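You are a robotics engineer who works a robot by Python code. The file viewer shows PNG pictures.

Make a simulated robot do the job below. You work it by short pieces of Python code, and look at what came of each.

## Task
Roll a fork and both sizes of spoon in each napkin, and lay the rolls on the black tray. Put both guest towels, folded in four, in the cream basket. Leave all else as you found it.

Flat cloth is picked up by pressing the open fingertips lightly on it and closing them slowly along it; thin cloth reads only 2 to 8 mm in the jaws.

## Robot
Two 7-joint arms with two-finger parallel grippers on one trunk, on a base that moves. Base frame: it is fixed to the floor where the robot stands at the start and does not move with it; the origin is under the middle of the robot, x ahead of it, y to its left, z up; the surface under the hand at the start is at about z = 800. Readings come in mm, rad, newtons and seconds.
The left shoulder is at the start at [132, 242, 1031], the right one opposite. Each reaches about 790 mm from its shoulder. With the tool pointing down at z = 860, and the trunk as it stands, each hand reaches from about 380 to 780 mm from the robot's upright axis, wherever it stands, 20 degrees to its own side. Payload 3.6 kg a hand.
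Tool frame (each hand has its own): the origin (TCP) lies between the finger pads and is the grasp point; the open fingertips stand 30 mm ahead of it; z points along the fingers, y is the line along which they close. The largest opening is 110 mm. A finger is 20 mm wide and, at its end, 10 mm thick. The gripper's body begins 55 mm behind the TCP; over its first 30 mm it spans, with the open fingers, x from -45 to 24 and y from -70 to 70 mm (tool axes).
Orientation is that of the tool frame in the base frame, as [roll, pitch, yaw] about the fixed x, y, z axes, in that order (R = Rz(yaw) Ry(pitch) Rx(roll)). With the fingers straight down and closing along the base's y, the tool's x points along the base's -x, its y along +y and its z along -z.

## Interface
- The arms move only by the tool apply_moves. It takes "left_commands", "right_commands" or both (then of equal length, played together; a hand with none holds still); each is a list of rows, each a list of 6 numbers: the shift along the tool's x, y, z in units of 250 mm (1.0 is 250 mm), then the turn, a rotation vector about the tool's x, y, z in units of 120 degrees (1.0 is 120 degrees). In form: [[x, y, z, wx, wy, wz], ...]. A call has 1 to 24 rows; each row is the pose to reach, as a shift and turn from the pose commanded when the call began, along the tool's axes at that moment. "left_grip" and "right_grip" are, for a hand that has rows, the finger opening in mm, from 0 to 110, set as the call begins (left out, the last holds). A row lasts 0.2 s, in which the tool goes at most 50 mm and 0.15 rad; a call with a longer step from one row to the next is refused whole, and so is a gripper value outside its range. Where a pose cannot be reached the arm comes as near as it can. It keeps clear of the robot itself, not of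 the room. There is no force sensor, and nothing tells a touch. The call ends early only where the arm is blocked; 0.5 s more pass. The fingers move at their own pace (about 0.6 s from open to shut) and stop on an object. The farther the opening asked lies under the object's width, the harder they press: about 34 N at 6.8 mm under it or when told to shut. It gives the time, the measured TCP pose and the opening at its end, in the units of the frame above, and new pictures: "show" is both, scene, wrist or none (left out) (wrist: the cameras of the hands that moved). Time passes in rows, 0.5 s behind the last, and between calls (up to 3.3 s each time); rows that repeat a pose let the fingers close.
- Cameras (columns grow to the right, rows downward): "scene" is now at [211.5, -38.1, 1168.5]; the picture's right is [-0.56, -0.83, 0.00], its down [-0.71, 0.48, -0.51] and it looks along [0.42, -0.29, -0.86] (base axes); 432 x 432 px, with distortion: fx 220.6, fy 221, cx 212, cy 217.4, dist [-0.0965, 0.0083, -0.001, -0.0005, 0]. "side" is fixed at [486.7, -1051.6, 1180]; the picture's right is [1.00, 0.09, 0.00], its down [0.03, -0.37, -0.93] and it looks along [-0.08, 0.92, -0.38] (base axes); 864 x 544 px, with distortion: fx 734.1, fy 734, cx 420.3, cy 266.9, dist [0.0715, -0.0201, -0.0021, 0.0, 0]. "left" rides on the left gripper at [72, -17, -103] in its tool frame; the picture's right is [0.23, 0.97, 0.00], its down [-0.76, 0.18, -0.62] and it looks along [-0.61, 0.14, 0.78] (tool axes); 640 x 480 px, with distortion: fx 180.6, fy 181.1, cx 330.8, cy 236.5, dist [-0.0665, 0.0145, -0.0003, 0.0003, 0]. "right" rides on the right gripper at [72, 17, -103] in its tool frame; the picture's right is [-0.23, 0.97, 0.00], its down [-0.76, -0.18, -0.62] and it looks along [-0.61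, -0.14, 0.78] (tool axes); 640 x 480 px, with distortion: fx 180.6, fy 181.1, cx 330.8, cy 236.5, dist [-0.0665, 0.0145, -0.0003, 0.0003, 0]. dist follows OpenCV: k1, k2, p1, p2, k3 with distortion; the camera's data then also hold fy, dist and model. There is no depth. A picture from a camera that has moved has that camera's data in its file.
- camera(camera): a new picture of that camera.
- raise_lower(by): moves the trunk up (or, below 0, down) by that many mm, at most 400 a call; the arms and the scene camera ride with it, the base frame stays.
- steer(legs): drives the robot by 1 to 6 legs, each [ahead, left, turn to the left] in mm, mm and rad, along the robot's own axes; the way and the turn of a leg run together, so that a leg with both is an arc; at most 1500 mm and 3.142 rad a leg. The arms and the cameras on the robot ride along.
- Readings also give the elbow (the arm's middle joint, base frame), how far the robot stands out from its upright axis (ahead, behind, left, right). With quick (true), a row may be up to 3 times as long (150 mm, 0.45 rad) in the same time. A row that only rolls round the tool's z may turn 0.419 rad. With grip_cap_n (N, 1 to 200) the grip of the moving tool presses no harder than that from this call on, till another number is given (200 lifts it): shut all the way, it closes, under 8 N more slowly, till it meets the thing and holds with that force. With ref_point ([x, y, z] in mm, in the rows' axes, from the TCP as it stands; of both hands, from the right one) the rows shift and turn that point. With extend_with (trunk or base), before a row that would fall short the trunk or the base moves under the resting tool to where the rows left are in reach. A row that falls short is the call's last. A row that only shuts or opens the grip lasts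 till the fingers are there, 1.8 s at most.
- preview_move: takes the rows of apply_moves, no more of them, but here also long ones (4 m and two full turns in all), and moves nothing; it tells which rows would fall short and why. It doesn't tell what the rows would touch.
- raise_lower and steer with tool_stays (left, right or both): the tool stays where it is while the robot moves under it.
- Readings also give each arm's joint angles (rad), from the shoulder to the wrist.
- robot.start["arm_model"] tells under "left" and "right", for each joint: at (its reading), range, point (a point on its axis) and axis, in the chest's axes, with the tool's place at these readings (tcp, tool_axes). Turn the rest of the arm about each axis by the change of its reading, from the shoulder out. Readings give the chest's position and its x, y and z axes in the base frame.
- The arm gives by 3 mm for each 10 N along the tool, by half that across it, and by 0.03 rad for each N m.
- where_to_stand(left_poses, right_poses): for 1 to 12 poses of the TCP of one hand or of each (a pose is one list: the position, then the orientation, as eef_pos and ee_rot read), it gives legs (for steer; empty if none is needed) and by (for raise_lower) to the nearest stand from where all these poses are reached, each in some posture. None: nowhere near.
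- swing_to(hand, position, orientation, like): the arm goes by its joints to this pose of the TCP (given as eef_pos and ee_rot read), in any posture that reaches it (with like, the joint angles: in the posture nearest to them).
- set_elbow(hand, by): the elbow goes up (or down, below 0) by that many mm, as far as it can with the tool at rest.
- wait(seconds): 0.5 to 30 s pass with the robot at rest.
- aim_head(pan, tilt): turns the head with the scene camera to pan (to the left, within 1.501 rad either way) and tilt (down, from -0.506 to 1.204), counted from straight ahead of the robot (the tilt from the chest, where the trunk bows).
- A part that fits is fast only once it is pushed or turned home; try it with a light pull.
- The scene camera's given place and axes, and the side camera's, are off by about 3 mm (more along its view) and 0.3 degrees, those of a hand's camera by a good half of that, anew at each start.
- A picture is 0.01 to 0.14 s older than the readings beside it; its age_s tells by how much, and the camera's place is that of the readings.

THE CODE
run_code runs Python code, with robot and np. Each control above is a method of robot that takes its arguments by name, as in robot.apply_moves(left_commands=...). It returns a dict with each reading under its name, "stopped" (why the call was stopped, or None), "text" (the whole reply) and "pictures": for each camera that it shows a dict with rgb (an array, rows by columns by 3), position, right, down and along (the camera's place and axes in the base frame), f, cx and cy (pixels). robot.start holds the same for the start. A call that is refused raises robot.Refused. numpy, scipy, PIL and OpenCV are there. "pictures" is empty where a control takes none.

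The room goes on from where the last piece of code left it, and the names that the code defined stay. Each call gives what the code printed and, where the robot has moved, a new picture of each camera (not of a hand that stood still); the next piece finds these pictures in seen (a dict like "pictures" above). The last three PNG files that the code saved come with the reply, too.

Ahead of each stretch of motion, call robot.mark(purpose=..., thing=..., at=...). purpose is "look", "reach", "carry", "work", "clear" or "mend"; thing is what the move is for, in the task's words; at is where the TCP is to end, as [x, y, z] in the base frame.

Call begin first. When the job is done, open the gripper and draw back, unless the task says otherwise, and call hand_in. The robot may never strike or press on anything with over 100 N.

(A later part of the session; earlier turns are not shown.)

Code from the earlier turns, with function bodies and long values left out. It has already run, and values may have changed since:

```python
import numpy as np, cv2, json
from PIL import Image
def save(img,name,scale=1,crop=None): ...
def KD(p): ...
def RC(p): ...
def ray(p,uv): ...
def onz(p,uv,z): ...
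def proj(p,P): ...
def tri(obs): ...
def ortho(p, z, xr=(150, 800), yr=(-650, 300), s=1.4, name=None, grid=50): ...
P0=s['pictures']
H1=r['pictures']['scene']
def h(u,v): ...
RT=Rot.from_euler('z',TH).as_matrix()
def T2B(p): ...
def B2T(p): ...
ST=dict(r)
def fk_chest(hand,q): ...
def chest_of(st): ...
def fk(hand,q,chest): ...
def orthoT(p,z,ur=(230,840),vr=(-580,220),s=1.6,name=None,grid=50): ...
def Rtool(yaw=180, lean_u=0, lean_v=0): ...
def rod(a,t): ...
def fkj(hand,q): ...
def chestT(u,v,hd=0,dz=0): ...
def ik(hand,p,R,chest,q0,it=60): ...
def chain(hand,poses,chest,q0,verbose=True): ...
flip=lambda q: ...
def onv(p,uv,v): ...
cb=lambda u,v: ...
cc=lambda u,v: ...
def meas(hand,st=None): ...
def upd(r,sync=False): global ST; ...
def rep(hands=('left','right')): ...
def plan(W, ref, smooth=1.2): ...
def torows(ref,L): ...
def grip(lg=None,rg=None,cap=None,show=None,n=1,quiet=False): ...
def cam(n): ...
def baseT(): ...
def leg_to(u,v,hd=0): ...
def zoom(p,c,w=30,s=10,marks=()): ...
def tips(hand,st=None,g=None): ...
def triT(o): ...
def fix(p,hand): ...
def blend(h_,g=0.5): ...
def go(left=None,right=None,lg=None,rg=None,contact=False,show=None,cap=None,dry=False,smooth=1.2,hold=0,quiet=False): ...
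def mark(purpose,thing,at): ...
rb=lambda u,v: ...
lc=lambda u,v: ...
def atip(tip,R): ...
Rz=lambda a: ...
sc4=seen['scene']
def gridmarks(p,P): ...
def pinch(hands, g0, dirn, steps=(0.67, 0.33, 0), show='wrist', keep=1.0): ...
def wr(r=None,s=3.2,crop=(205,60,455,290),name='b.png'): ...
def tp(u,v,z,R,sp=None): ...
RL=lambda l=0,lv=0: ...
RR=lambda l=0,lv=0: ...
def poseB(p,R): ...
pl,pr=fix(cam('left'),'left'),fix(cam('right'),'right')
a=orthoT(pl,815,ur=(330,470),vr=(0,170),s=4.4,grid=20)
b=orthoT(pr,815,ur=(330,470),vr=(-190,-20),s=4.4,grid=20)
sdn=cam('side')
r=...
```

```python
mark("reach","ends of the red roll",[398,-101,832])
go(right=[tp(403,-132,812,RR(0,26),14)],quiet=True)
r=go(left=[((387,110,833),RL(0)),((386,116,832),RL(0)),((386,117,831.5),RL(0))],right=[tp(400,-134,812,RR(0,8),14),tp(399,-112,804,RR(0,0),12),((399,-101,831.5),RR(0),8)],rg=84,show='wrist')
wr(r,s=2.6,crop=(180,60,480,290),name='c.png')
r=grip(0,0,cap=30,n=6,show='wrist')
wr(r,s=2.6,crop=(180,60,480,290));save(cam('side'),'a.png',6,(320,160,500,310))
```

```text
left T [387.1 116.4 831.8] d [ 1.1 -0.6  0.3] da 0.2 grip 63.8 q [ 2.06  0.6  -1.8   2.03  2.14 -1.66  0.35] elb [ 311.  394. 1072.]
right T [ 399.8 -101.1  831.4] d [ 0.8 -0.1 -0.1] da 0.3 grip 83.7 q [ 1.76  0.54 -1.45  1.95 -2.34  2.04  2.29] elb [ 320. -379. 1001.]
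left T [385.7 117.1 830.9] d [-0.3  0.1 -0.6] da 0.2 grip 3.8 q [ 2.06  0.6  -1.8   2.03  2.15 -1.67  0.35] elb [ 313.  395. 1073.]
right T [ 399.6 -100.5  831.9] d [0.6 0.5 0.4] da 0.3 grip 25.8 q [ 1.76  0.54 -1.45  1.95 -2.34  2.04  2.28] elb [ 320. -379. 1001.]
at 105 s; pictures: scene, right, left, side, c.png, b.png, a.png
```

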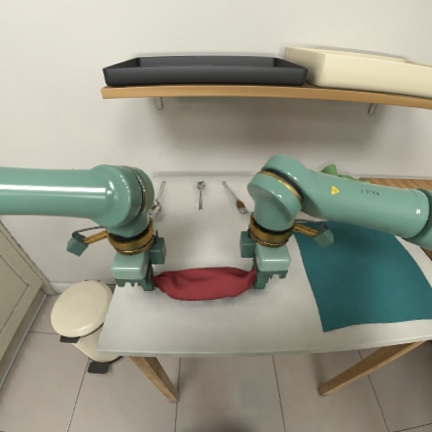

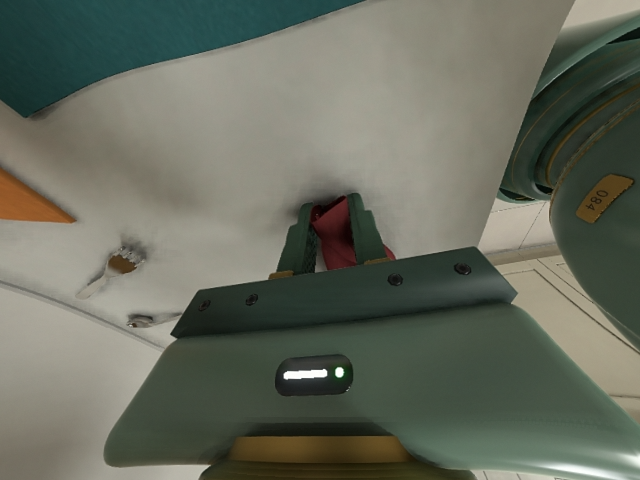

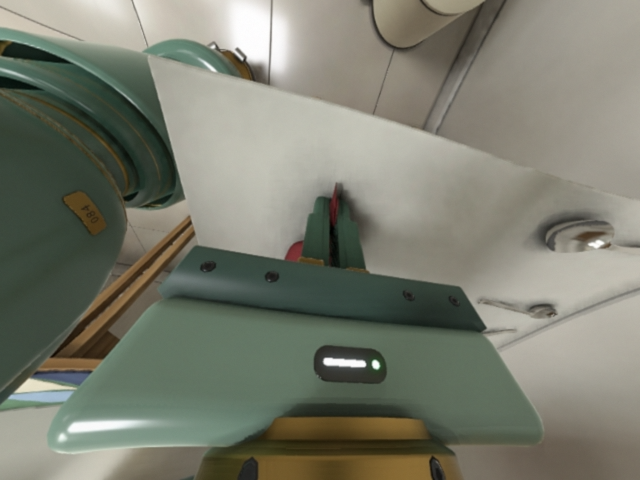

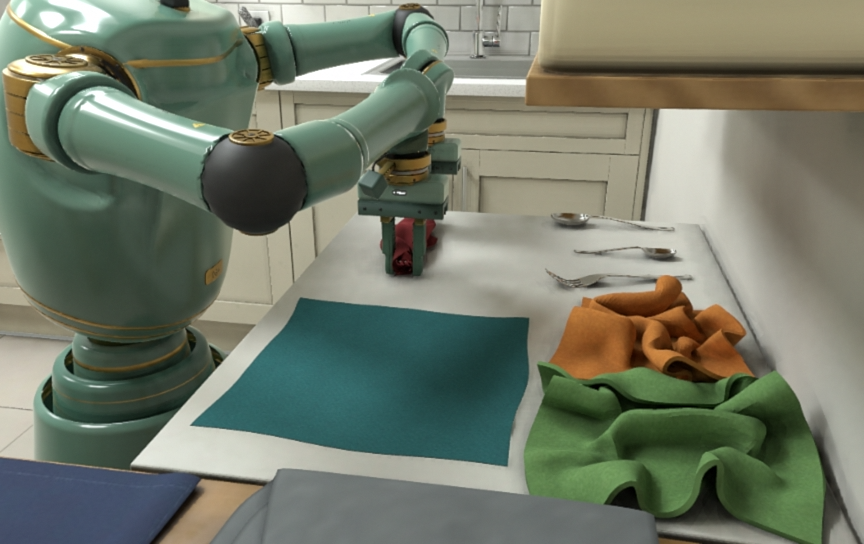

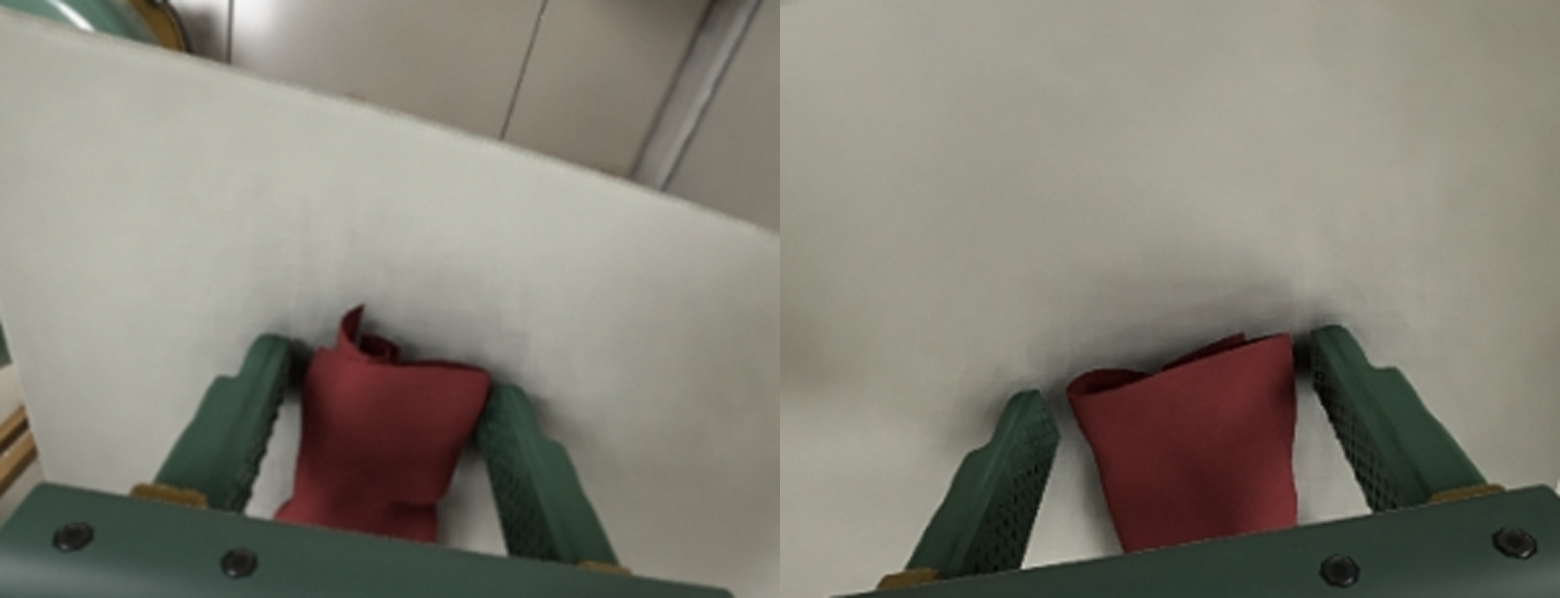

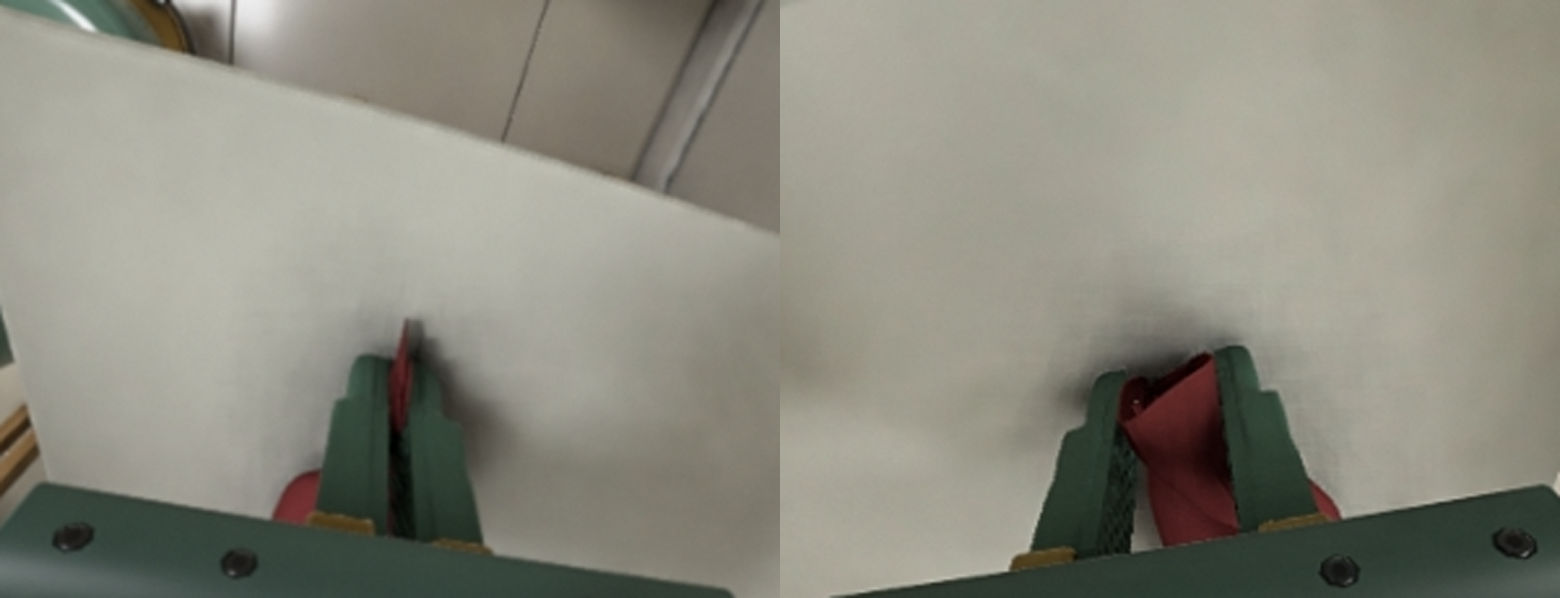

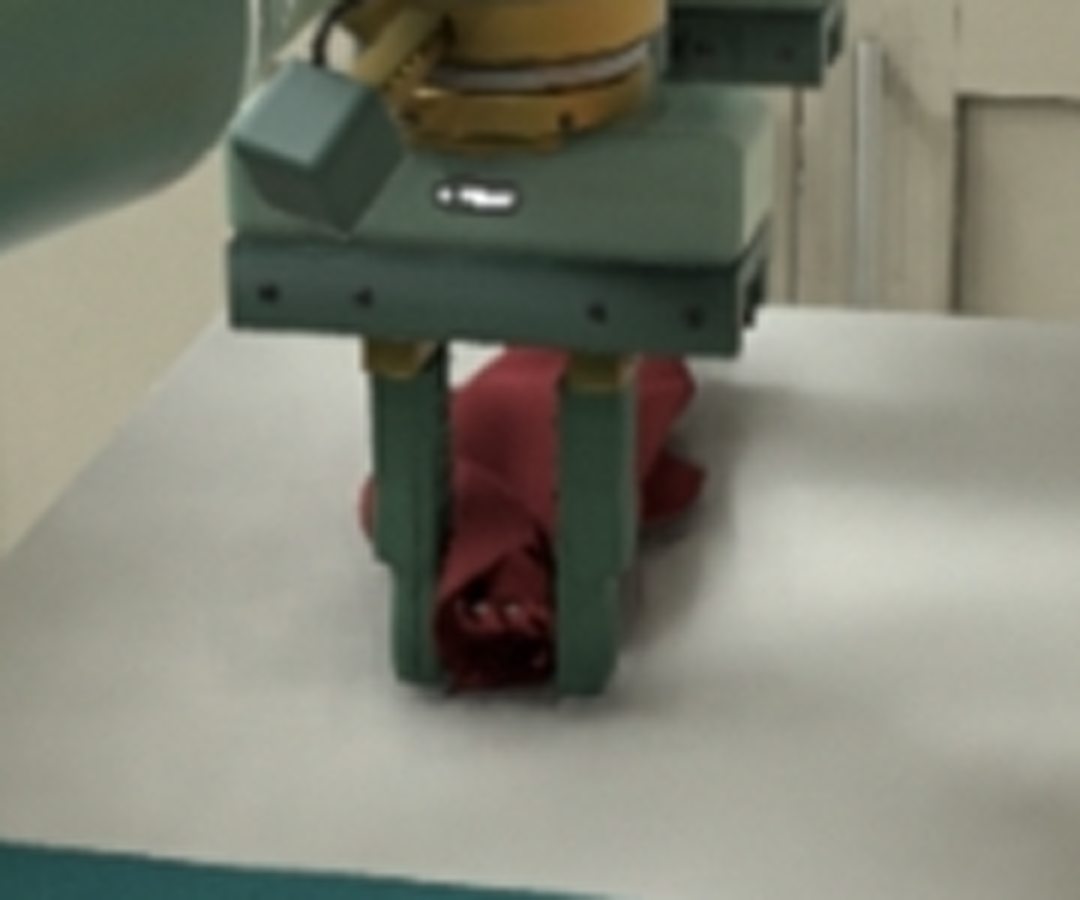

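```python
mark("carry","red roll",[400,0,900])
r=go(left=[((390,126,835),RL(0),6),((395,131,842),RL(0),6),((400,128,890),RL(0),14)],right=[((399,-106,835),RR(0),6),((399,-110,842),RR(0),6),((400,-115,890),RR(0),14)],show='wrist',hold=1)
wr(r,s=2.6,crop=(180,60,480,290));save(cam('side'),'a.png',6,(320,140,500,290));save(cam('scene'),'c.png',6,(115,205,315,325))
```

```text
left T [400.  127.1 890.5] d [-0.  -0.9  0.5] da 0.3 grip 3.8 q [ 2.19  0.62 -1.76  1.98  2.34 -1.76  0.3 ] elb [ 302.  398. 1104.]
right T [ 399.2 -115.2  890.1] d [-0.8 -0.2  0.1] da 0.3 grip 25.8 q [ 1.88  0.57 -1.4   1.95 -2.25  2.14  2.22] elb [ 316. -391. 1036.]
at 108 s; pictures: scene, right, left, side, b.png, a.png, c.png
```

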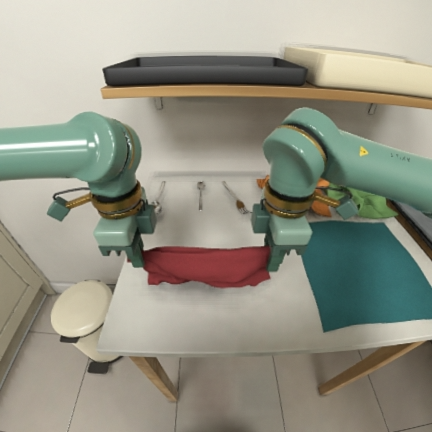

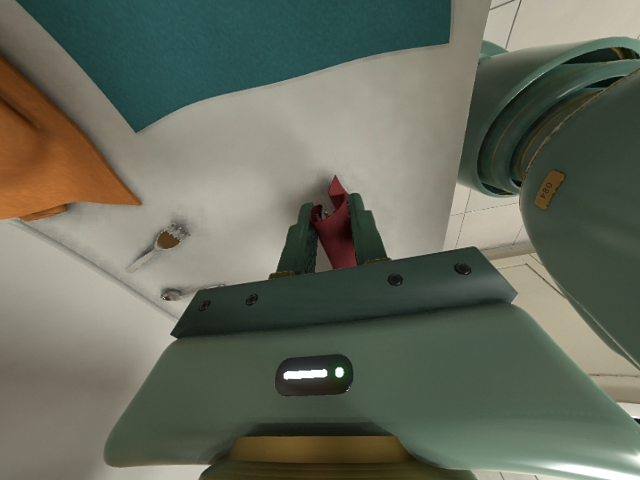

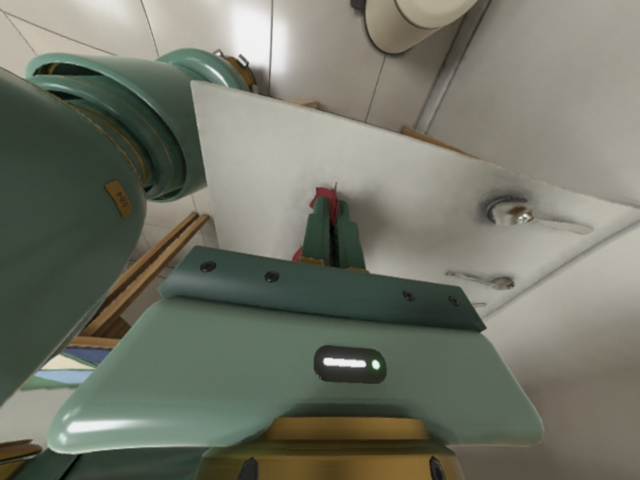

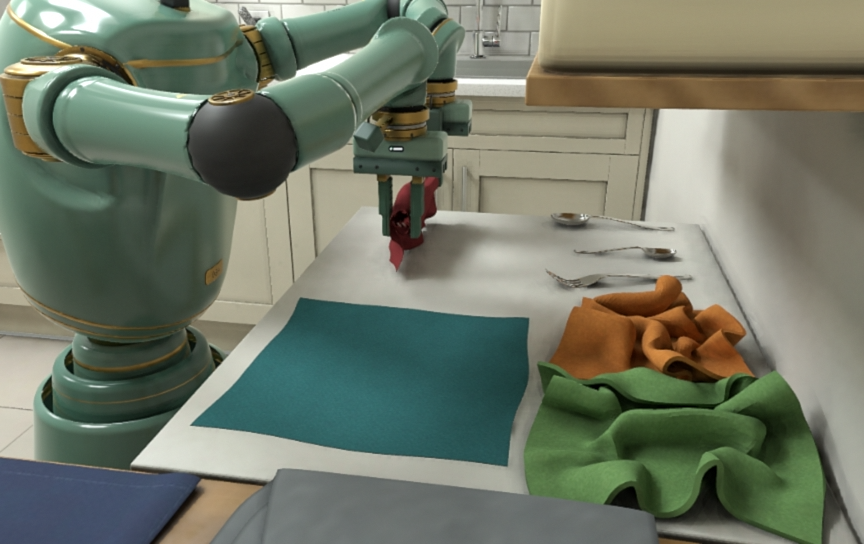

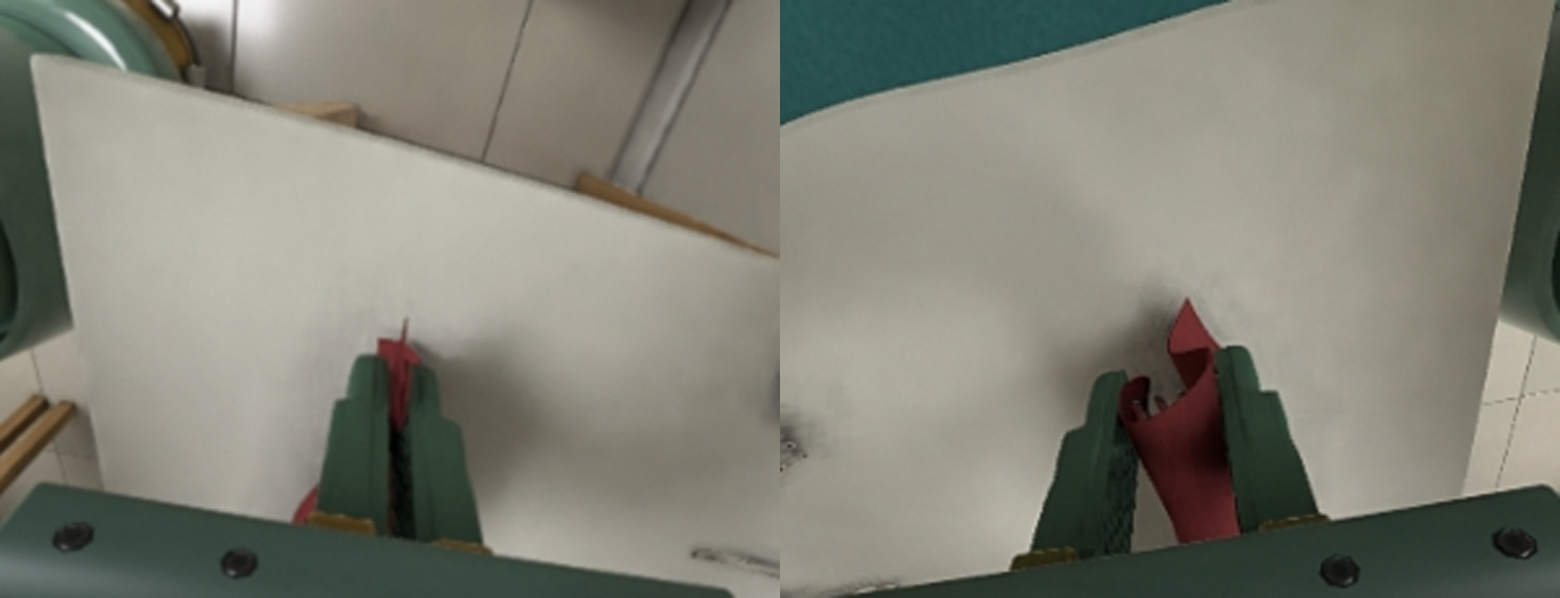

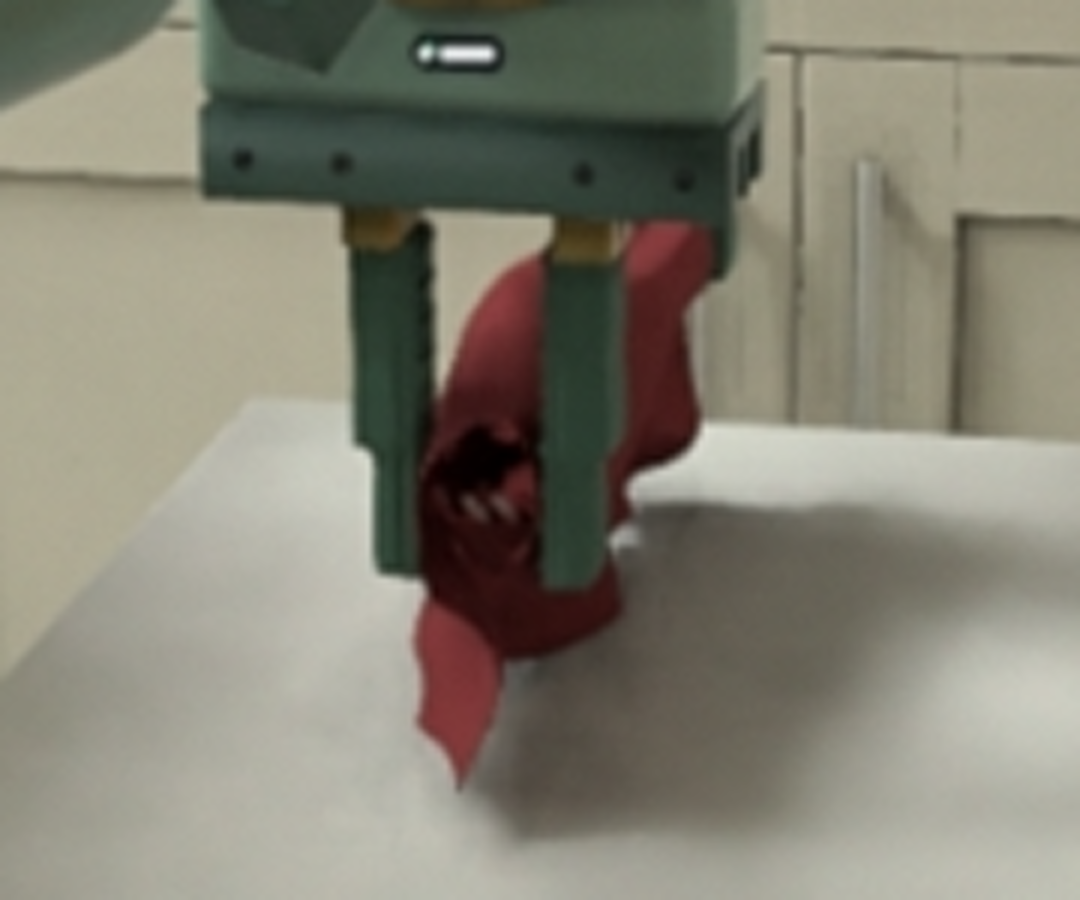

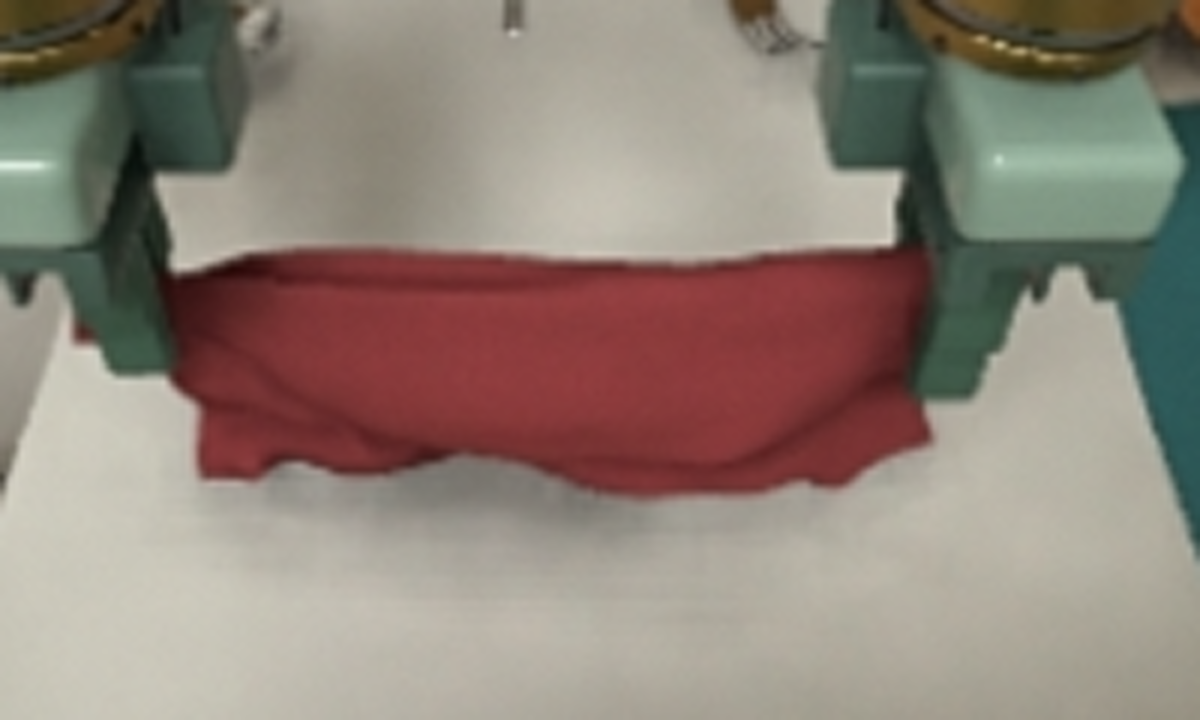

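```python
mark("carry","red roll",[400,6,1240])
r=upd(robot.raise_lower(by=350),True);print(r['text']);rep()
scn=cam('scene');save(scn,'a.png',2.5)
```

```text
time_s: 112.3
left_eef_pos: [411.6, 84.0, 1238.8]
left_ee_rot: [3.134, 0.0, 1.466]
left_grip_width: 3.8
left_joint angles: [1.796, 0.478, -1.721, 1.52, 2.325, -1.84, 0.038]
left_elbow: [264.3, 332.6, 1437.1]
right_eef_pos: [385.2, -155.9, 1239.1]
right_ee_rot: [-3.14, 0.001, -1.678]
right_grip_width: 25.8
right_joint angles: [1.698, 0.443, -1.578, 1.497, -2.133, 1.97, 1.981]
right_elbow: [195.9, -371.6, 1414.1]
trunk travel left (down, up): [-500.0, 263.0]
robot x, y, heading: [-89.4, 7.2, -0.109]
stands out: [547.0, 306.0, 429.0, 413.0]
chest position: [-79.8, 7.7, 1386.3]
chest axes: [[0.994, -0.1058, -0.0286], [0.1059, 0.9944, 0.0], [0.0285, -0.003, 0.9996]]
head pan, tilt: [-0.002, 0.721]
left T [ 400.7  126.2 1238.8] d [0. 0. 0.] da 0.0 grip 3.8 q [ 1.8   0.48 -1.72  1.52  2.33 -1.84  0.04] elb [ 228.  358. 1437.]
right T [ 399.3 -115.1 1239.1] d [0. 0. 0.] da 0.0 grip 25.8 q [ 1.7   0.44 -1.58  1.5  -2.13  1.97  1.98] elb [ 233. -349. 1414.]
at 112 s; pictures: scene, right, left, side, a.png
```

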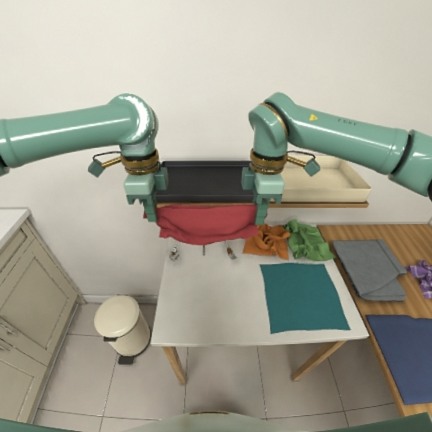

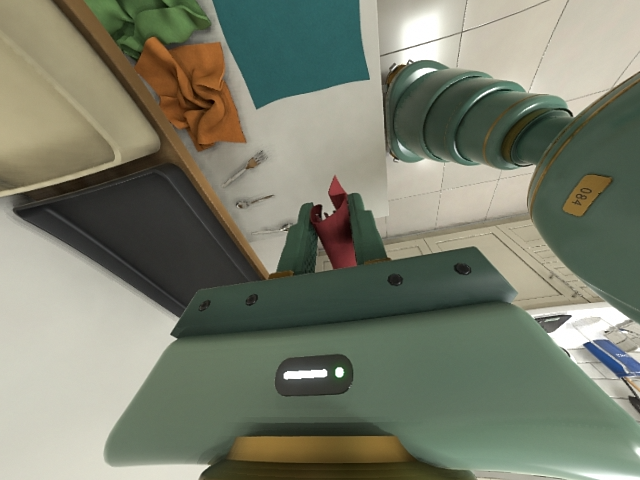

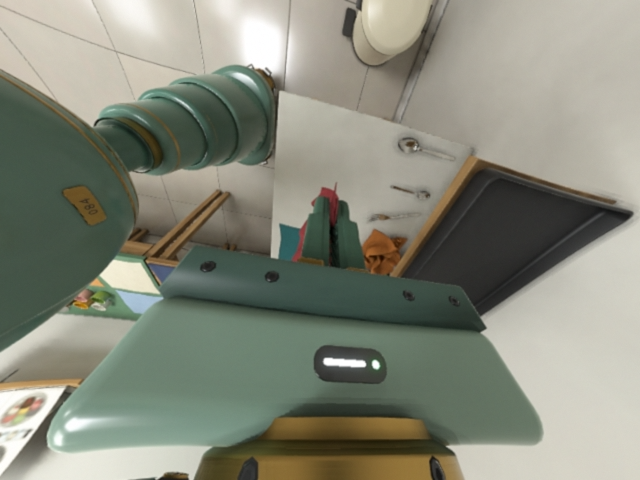

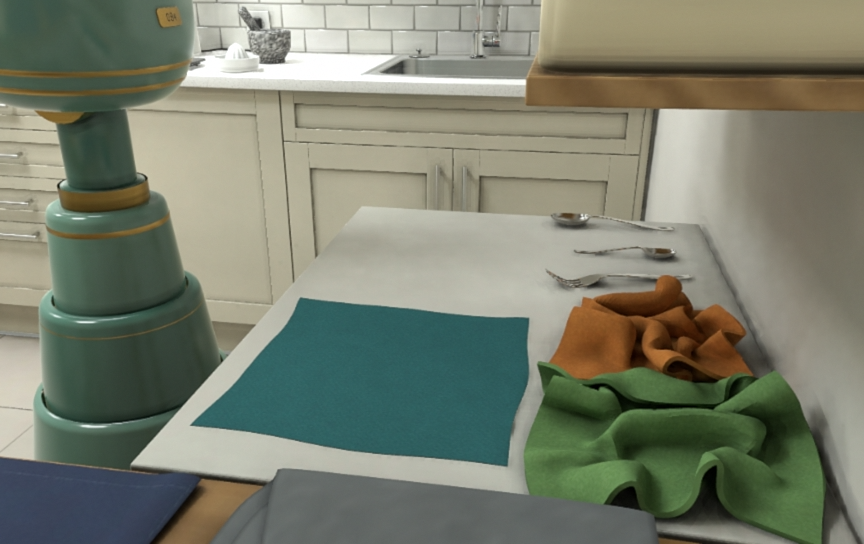

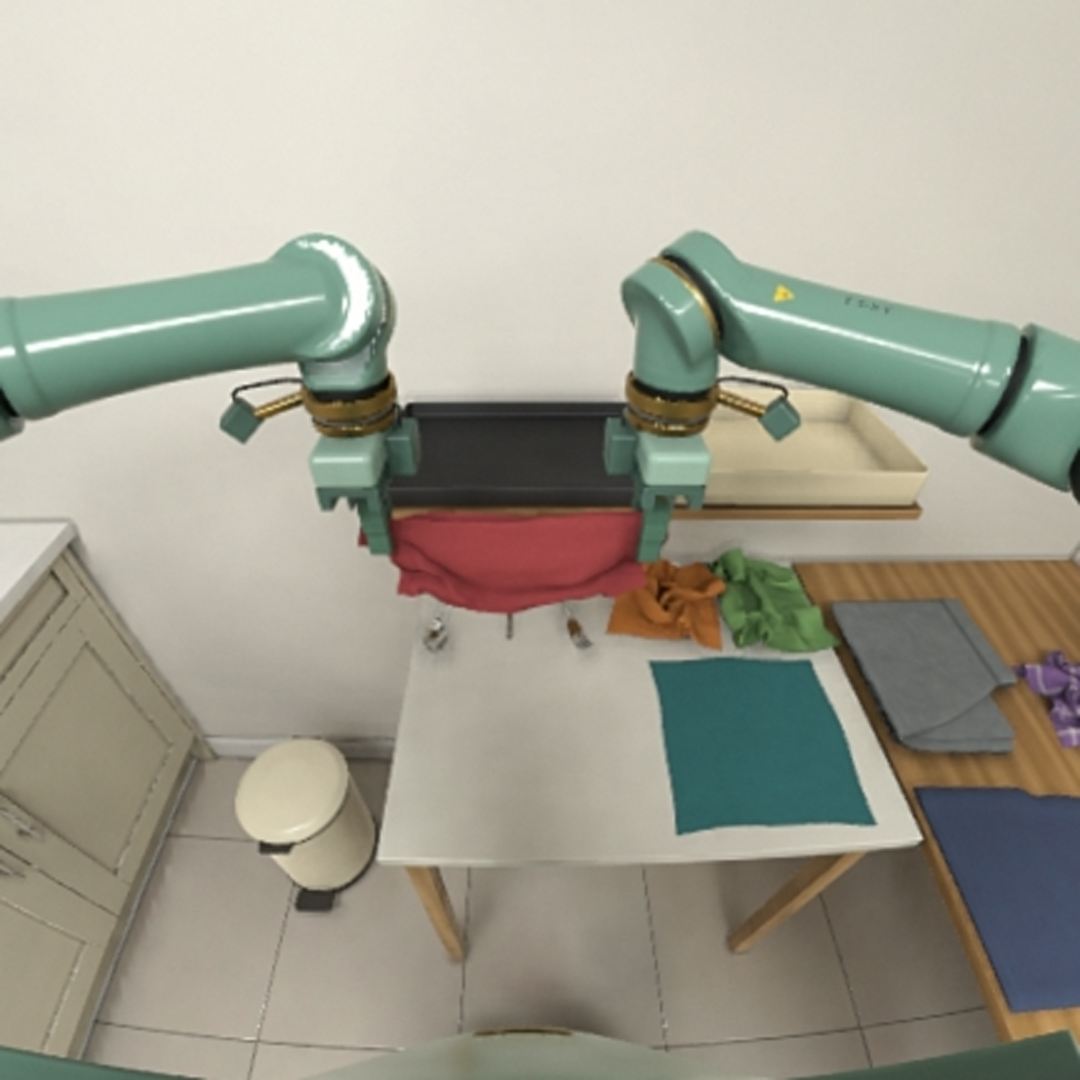

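```python
plH,prH,scH=fix(seen['left'],'left'),fix(seen['right'],'right'),seen['scene']
print('tray far left',triT([(plH,(633,213)),(sc4,(137,57))]),'near left',triT([(plH,(485,169)),(sc4,(103,68.5))]))
print('tray far right',triT([(prH,(13,209)),(sc4,(275.5,57)),(H1,h(510,212))]),'near right',triT([(prH,(175,165)),(sc4,(307.5,68.5)),(H1,h(692,317))]))
a=orthoT(plH,1150,ur=(540,850),vr=(-20,230),s=2.4,grid=20);b=orthoT(prH,1150,ur=(540,850),vr=(-300,-20),s=2.4,grid=20)
Image.fromarray(np.hstack([a,b])).save('a.png')
orthoT(scH,1178,ur=(520,850),vr=(-580,220),s=1.8,grid=20,name='b.png')
save(scH,'c.png',6,(130,170,290,260))
c_=(B2T(ST['chest position']),RT.T@np.array(ST['chest axes']).T);print(c_[0])
for adv in (130,160):
    ch=(c_[0]+[adv,0,0],c_[1]);print(adv)
    for h_,v,Rf in(('left',124,RL),('right',-118,RR)):
        chain(h_,[(str(u),atip((u,v,z),Rf(l)),Rf(l)) for u,z,l in((600,1222,5),(760,1205,20),(755,1180,20),(700,1138,30))],ch,ST[h_+'_joint angles'])
```

```text
tray far left (array([ 794.6,  180.4, 1153.5]), [1.0, 1.0]) near left (array([ 565.6,  179.1, 1152.3]), [2.5, 2.5])
tray far right (array([ 818.8, -171.7, 1147.2]), [5.6, 5.0, 0.6]) near right (array([ 568.3, -165.6, 1150.5]), [10.2, 3.6, 6.7])
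[-8.01682824e+01 -6.13592993e-01  1.38630000e+03]
130
l 600            err    0   0 q [ 1.8  0.4 -1.7  1.2  2.3 -1.8 -0.1] elb [ 369.  321. 1433.] wr [ 581.  124. 1441.]
l 760            err   18   2 q [ 1.6 -0.1 -1.6  0.2  1.9 -1.5 -0.8] elb [ 379.  190. 1398.] wr [ 662.  130. 1409.]
l 755            err   14   2 q [ 1.6 -0.1 -1.6  0.2  1.9 -1.4 -0.8] elb [ 379.  189. 1386.] wr [ 662.  128. 1385.]
l 700            err    0   0 q [ 1.6  0.3 -1.8  1.1  1.6 -1.2 -0.3] elb [ 375.  311. 1381.] wr [ 590.  124. 1329.]
r 600            err    0   0 q [ 1.7  0.3 -1.6  1.2 -2.1  1.9  1.8] elb [ 371. -316. 1422.] wr [ 581. -118. 1441.]
r 760            err   23   3 q [ 1.6  0.  -1.5  0.5 -2.2  1.5  1.6] elb [ 381. -220. 1395.] wr [ 654. -124. 1408.]
r 755            err   19   2 q [ 1.6  0.  -1.5  0.5 -2.3  1.5  1.6] elb [ 381. -219. 1380.] wr [ 654. -123. 1384.]
r 700            err    0   0 q [ 1.5  0.3 -1.5  1.1 -2.5  1.4  2.1] elb [ 373. -308. 1349.] wr [ 590. -118. 1329.]
160
l 600            err    0   0 q [ 1.8  0.4 -1.7  1.4  2.3 -1.8 -0. ] elb [ 391.  343. 1438.] wr [ 581.  124. 1441.]
l 760            err    0   0 q [ 1.6  0.  -1.5  0.5  1.9 -1.6 -0.7] elb [ 412.  220. 1398.] wr [ 685.  124. 1412.]
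l 755            err    0   0 q [ 1.6  0.1 -1.6  0.6  1.8 -1.5 -0.6] elb [ 413.  237. 1386.] wr [ 680.  124. 1387.]
l 700            err    0   0 q [ 1.6  0.4 -1.7  1.3  1.5 -1.3 -0.1] elb [ 398.  336. 1375.] wr [ 590.  124. 1329.]
r 600            err    0   0 q [ 1.7  0.4 -1.6  1.4 -2.2  1.9  1.9] elb [ 395. -339. 1422.] wr [ 581. -118. 1441.]
r 760            err    0   0 q [ 1.6 -0.  -1.5  0.4 -2.2  1.6  1.5] elb [ 410. -207. 1398.] wr [ 685. -118. 1412.]
r 755            err    0   0 q [ 1.6  0.  -1.5  0.5 -2.2  1.5  1.6] elb [ 412. -227. 1384.] wr [ 680. -118. 1387.]
r 700            err    0   0 q [ 1.5  0.4 -1.6  1.3 -2.5  1.4  2.2] elb [ 398. -332. 1360.] wr [ 590. -118. 1329.]
at 112 s; pictures: a.png, b.png, c.png
```

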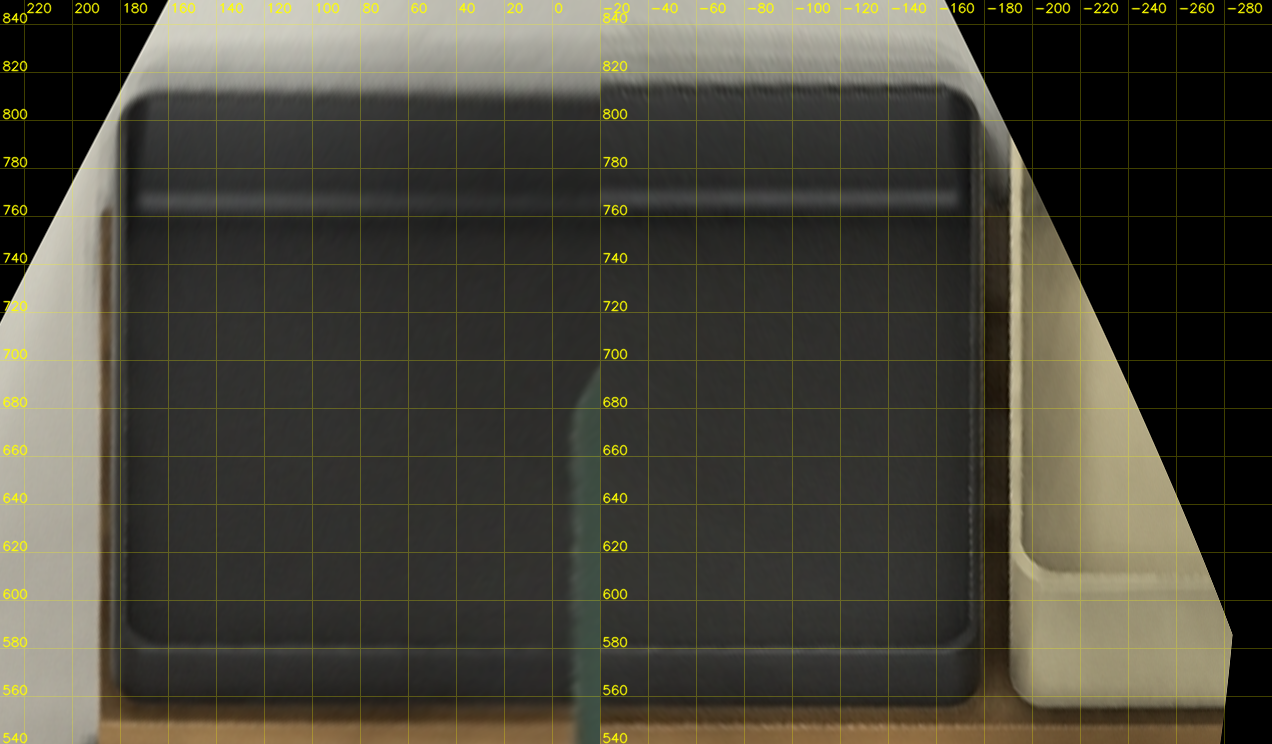

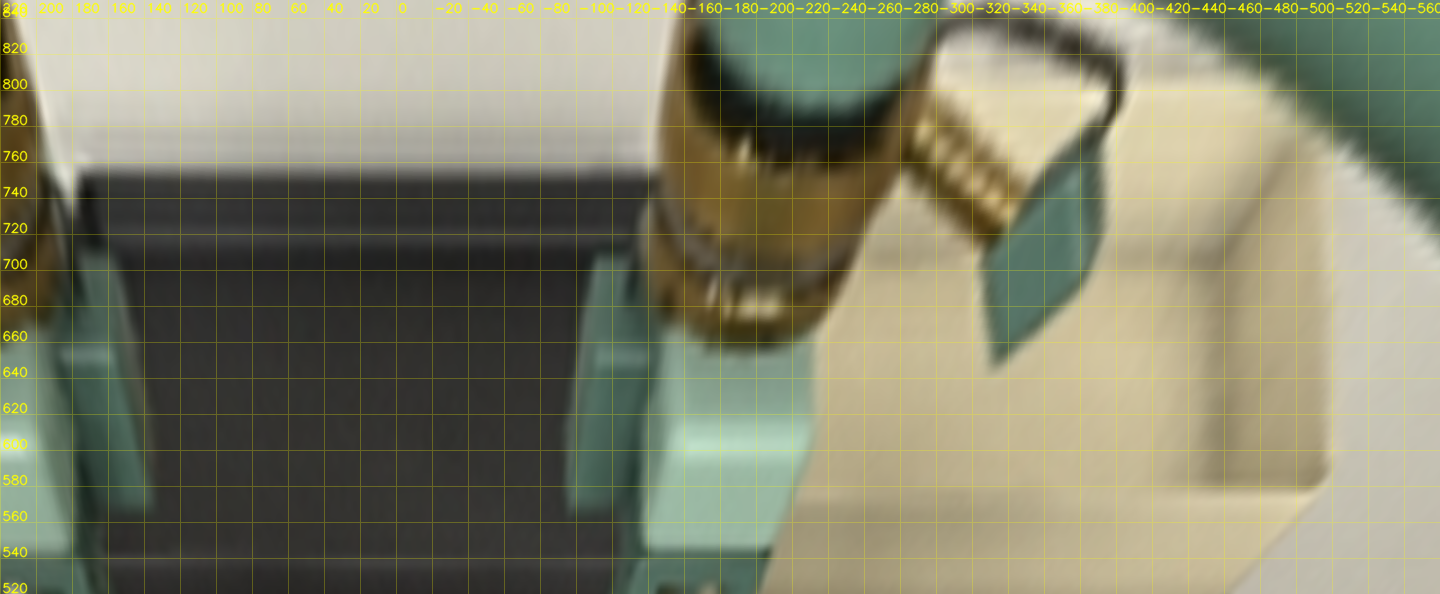

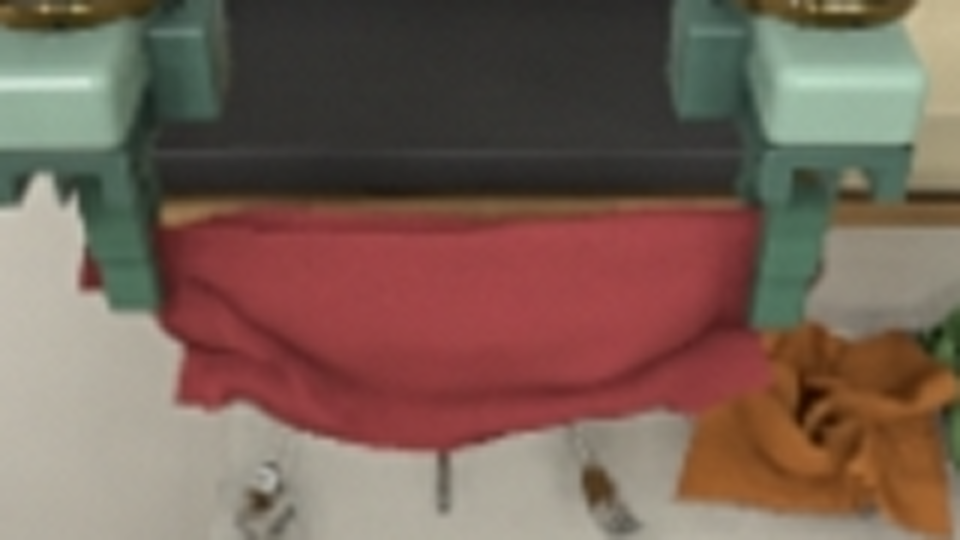

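```python
print('left leg foot',B2T(onz(scH,(461/2.5,960/2.5),0)).round(),'right',B2T(onz(scH,(738/2.5,950/2.5),0)).round(),'bin pedal',B2T(onz(scH,(333/2.5,910/2.5),20)).round())
orthoT(P0['left'],100,ur=(-300,500),vr=(-400,400),s=1,name='a.png')
save(plH,'b.png',4,(160,40,330,200));save(prH,'c.png',4,(360,30,530,190))
```

```text
left leg foot [288. 161.   0.] right [ 294. -505.    0.] bin pedal [385. 485.  20.]
at 112 s; pictures: a.png, b.png, c.png
```

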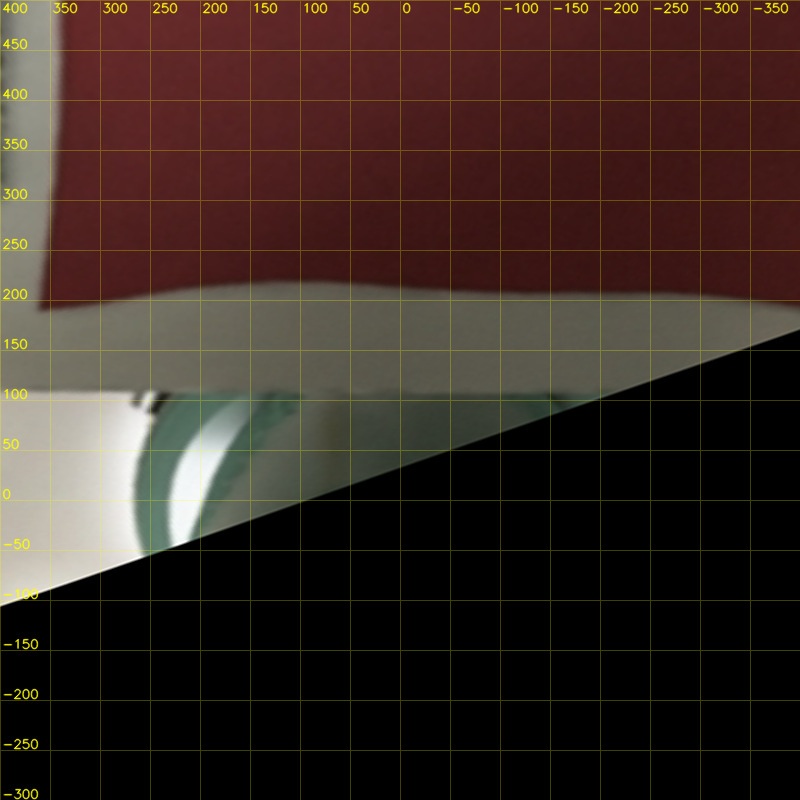

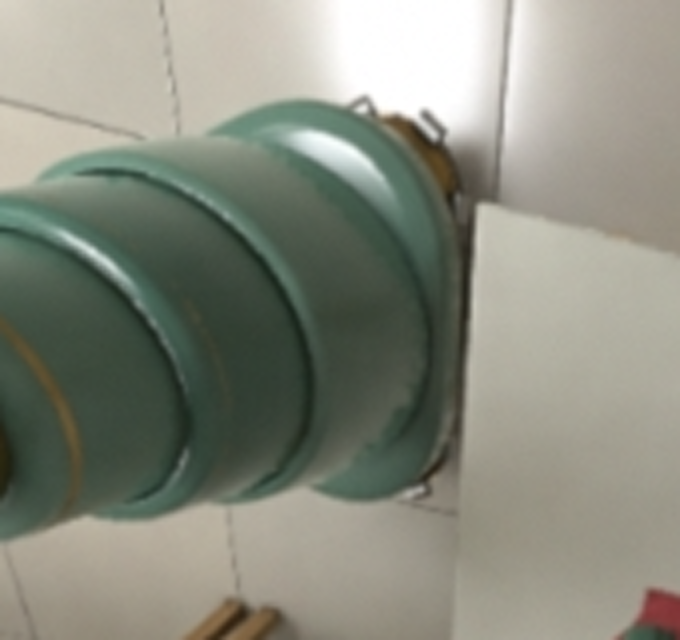

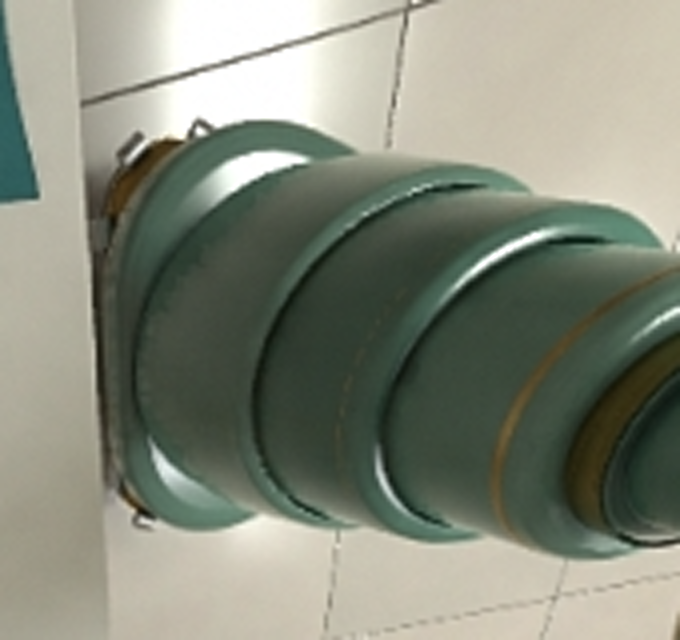

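```python
for z in(40,110):
    print(z,[B2T(onz(plH,(160+u/4,40+v/4),z))[:2].round() for u,v in((368,98),(430,110),(445,135),(458,190),(463,260),(458,420),(425,492))])
    print(z,[B2T(onz(prH,(360+u/4,30+v/4),z))[:2].round() for u,v in((200,120),(140,133),(120,158),(105,215),(98,330),(115,485),(140,527))])
print(baseT())
```

```text
40 [array([-61., 252.]), array([ 23., 257.]), array([ 44., 234.]), array([ 66., 175.]), array([78., 91.]), array([  84., -137.]), array([  33., -269.])]
40 [array([ -69., -256.]), array([  11., -259.]), array([  39., -239.]), array([  63., -180.]), array([ 83., -40.]), array([ 70., 194.]), array([ 30., 274.])]
110 [array([-37., 249.]), array([ 42., 254.]), array([ 63., 232.]), array([ 83., 177.]), array([95., 97.]), array([ 100., -119.]), array([  52., -244.])]
110 [array([ -44., -252.]), array([  31., -256.]), array([  57., -236.]), array([  80., -180.]), array([ 99., -48.]), array([ 87., 173.]), array([ 49., 249.])]
(np.float64(-89.66473439009502), np.float64(-2.1060405394271764), np.float64(-0.29523996692597276))
at 112 s; pictures: none, as the robot has not moved
```

```python
mark("carry","red roll",[690,3,1165])
r=upd(robot.steer(legs=[leg_to(65,-2,0)]),True);print(r['stopped'],baseT());rep()
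dv=meas('left')[0][1]-meas('right')[0][1];vL,vR=3+dv/2,3-dv/2
path=[(575,1238,3,30),(640,1236,10,40),(735,1215,18,40),(757,1192,20,20)]
r=go(left=[tp(u,vL,z,RL(l),sp) for u,z,l,sp in path],right=[tp(u,vR,z,RR(l),sp) for u,z,l,sp in path],show='wrist',hold=1)
wr(r,s=2.6,crop=(180,60,480,290));save(cam('scene'),'c.png',6,(120,170,300,290))
```

```text
None (np.float64(62.412345452104546), np.float64(-0.7342582428304979), np.float64(0.44960516674409734))
left T [ 553.5  130.4 1239.8] d [0. 0. 0.] da 0.0 grip 3.8 q [ 1.8   0.48 -1.72  1.52  2.33 -1.84  0.04] elb [ 377.  361. 1440.]
right T [ 555.1 -112.  1239.5] d [0. 0. 0.] da 0.0 grip 25.8 q [ 1.7   0.44 -1.58  1.5  -2.13  1.97  1.98] elb [ 388. -347. 1413.]
left T [ 747.7  124.3 1218.6] d [ 1.   0.1 -1.6] da 0.4 grip 3.8 q [ 1.62 -0.06 -1.54  0.28  1.87 -1.51 -0.78] elb [ 401.  195. 1392.]
right T [ 745.5 -117.4 1221.1] d [-1.3  0.8  0.9] da 0.5 grip 25.8 q [ 1.62 -0.03 -1.53  0.37 -2.18  1.53  1.54] elb [ 407. -203. 1394.]
at 121 s; pictures: scene, right, left, side, b.png, c.png
```

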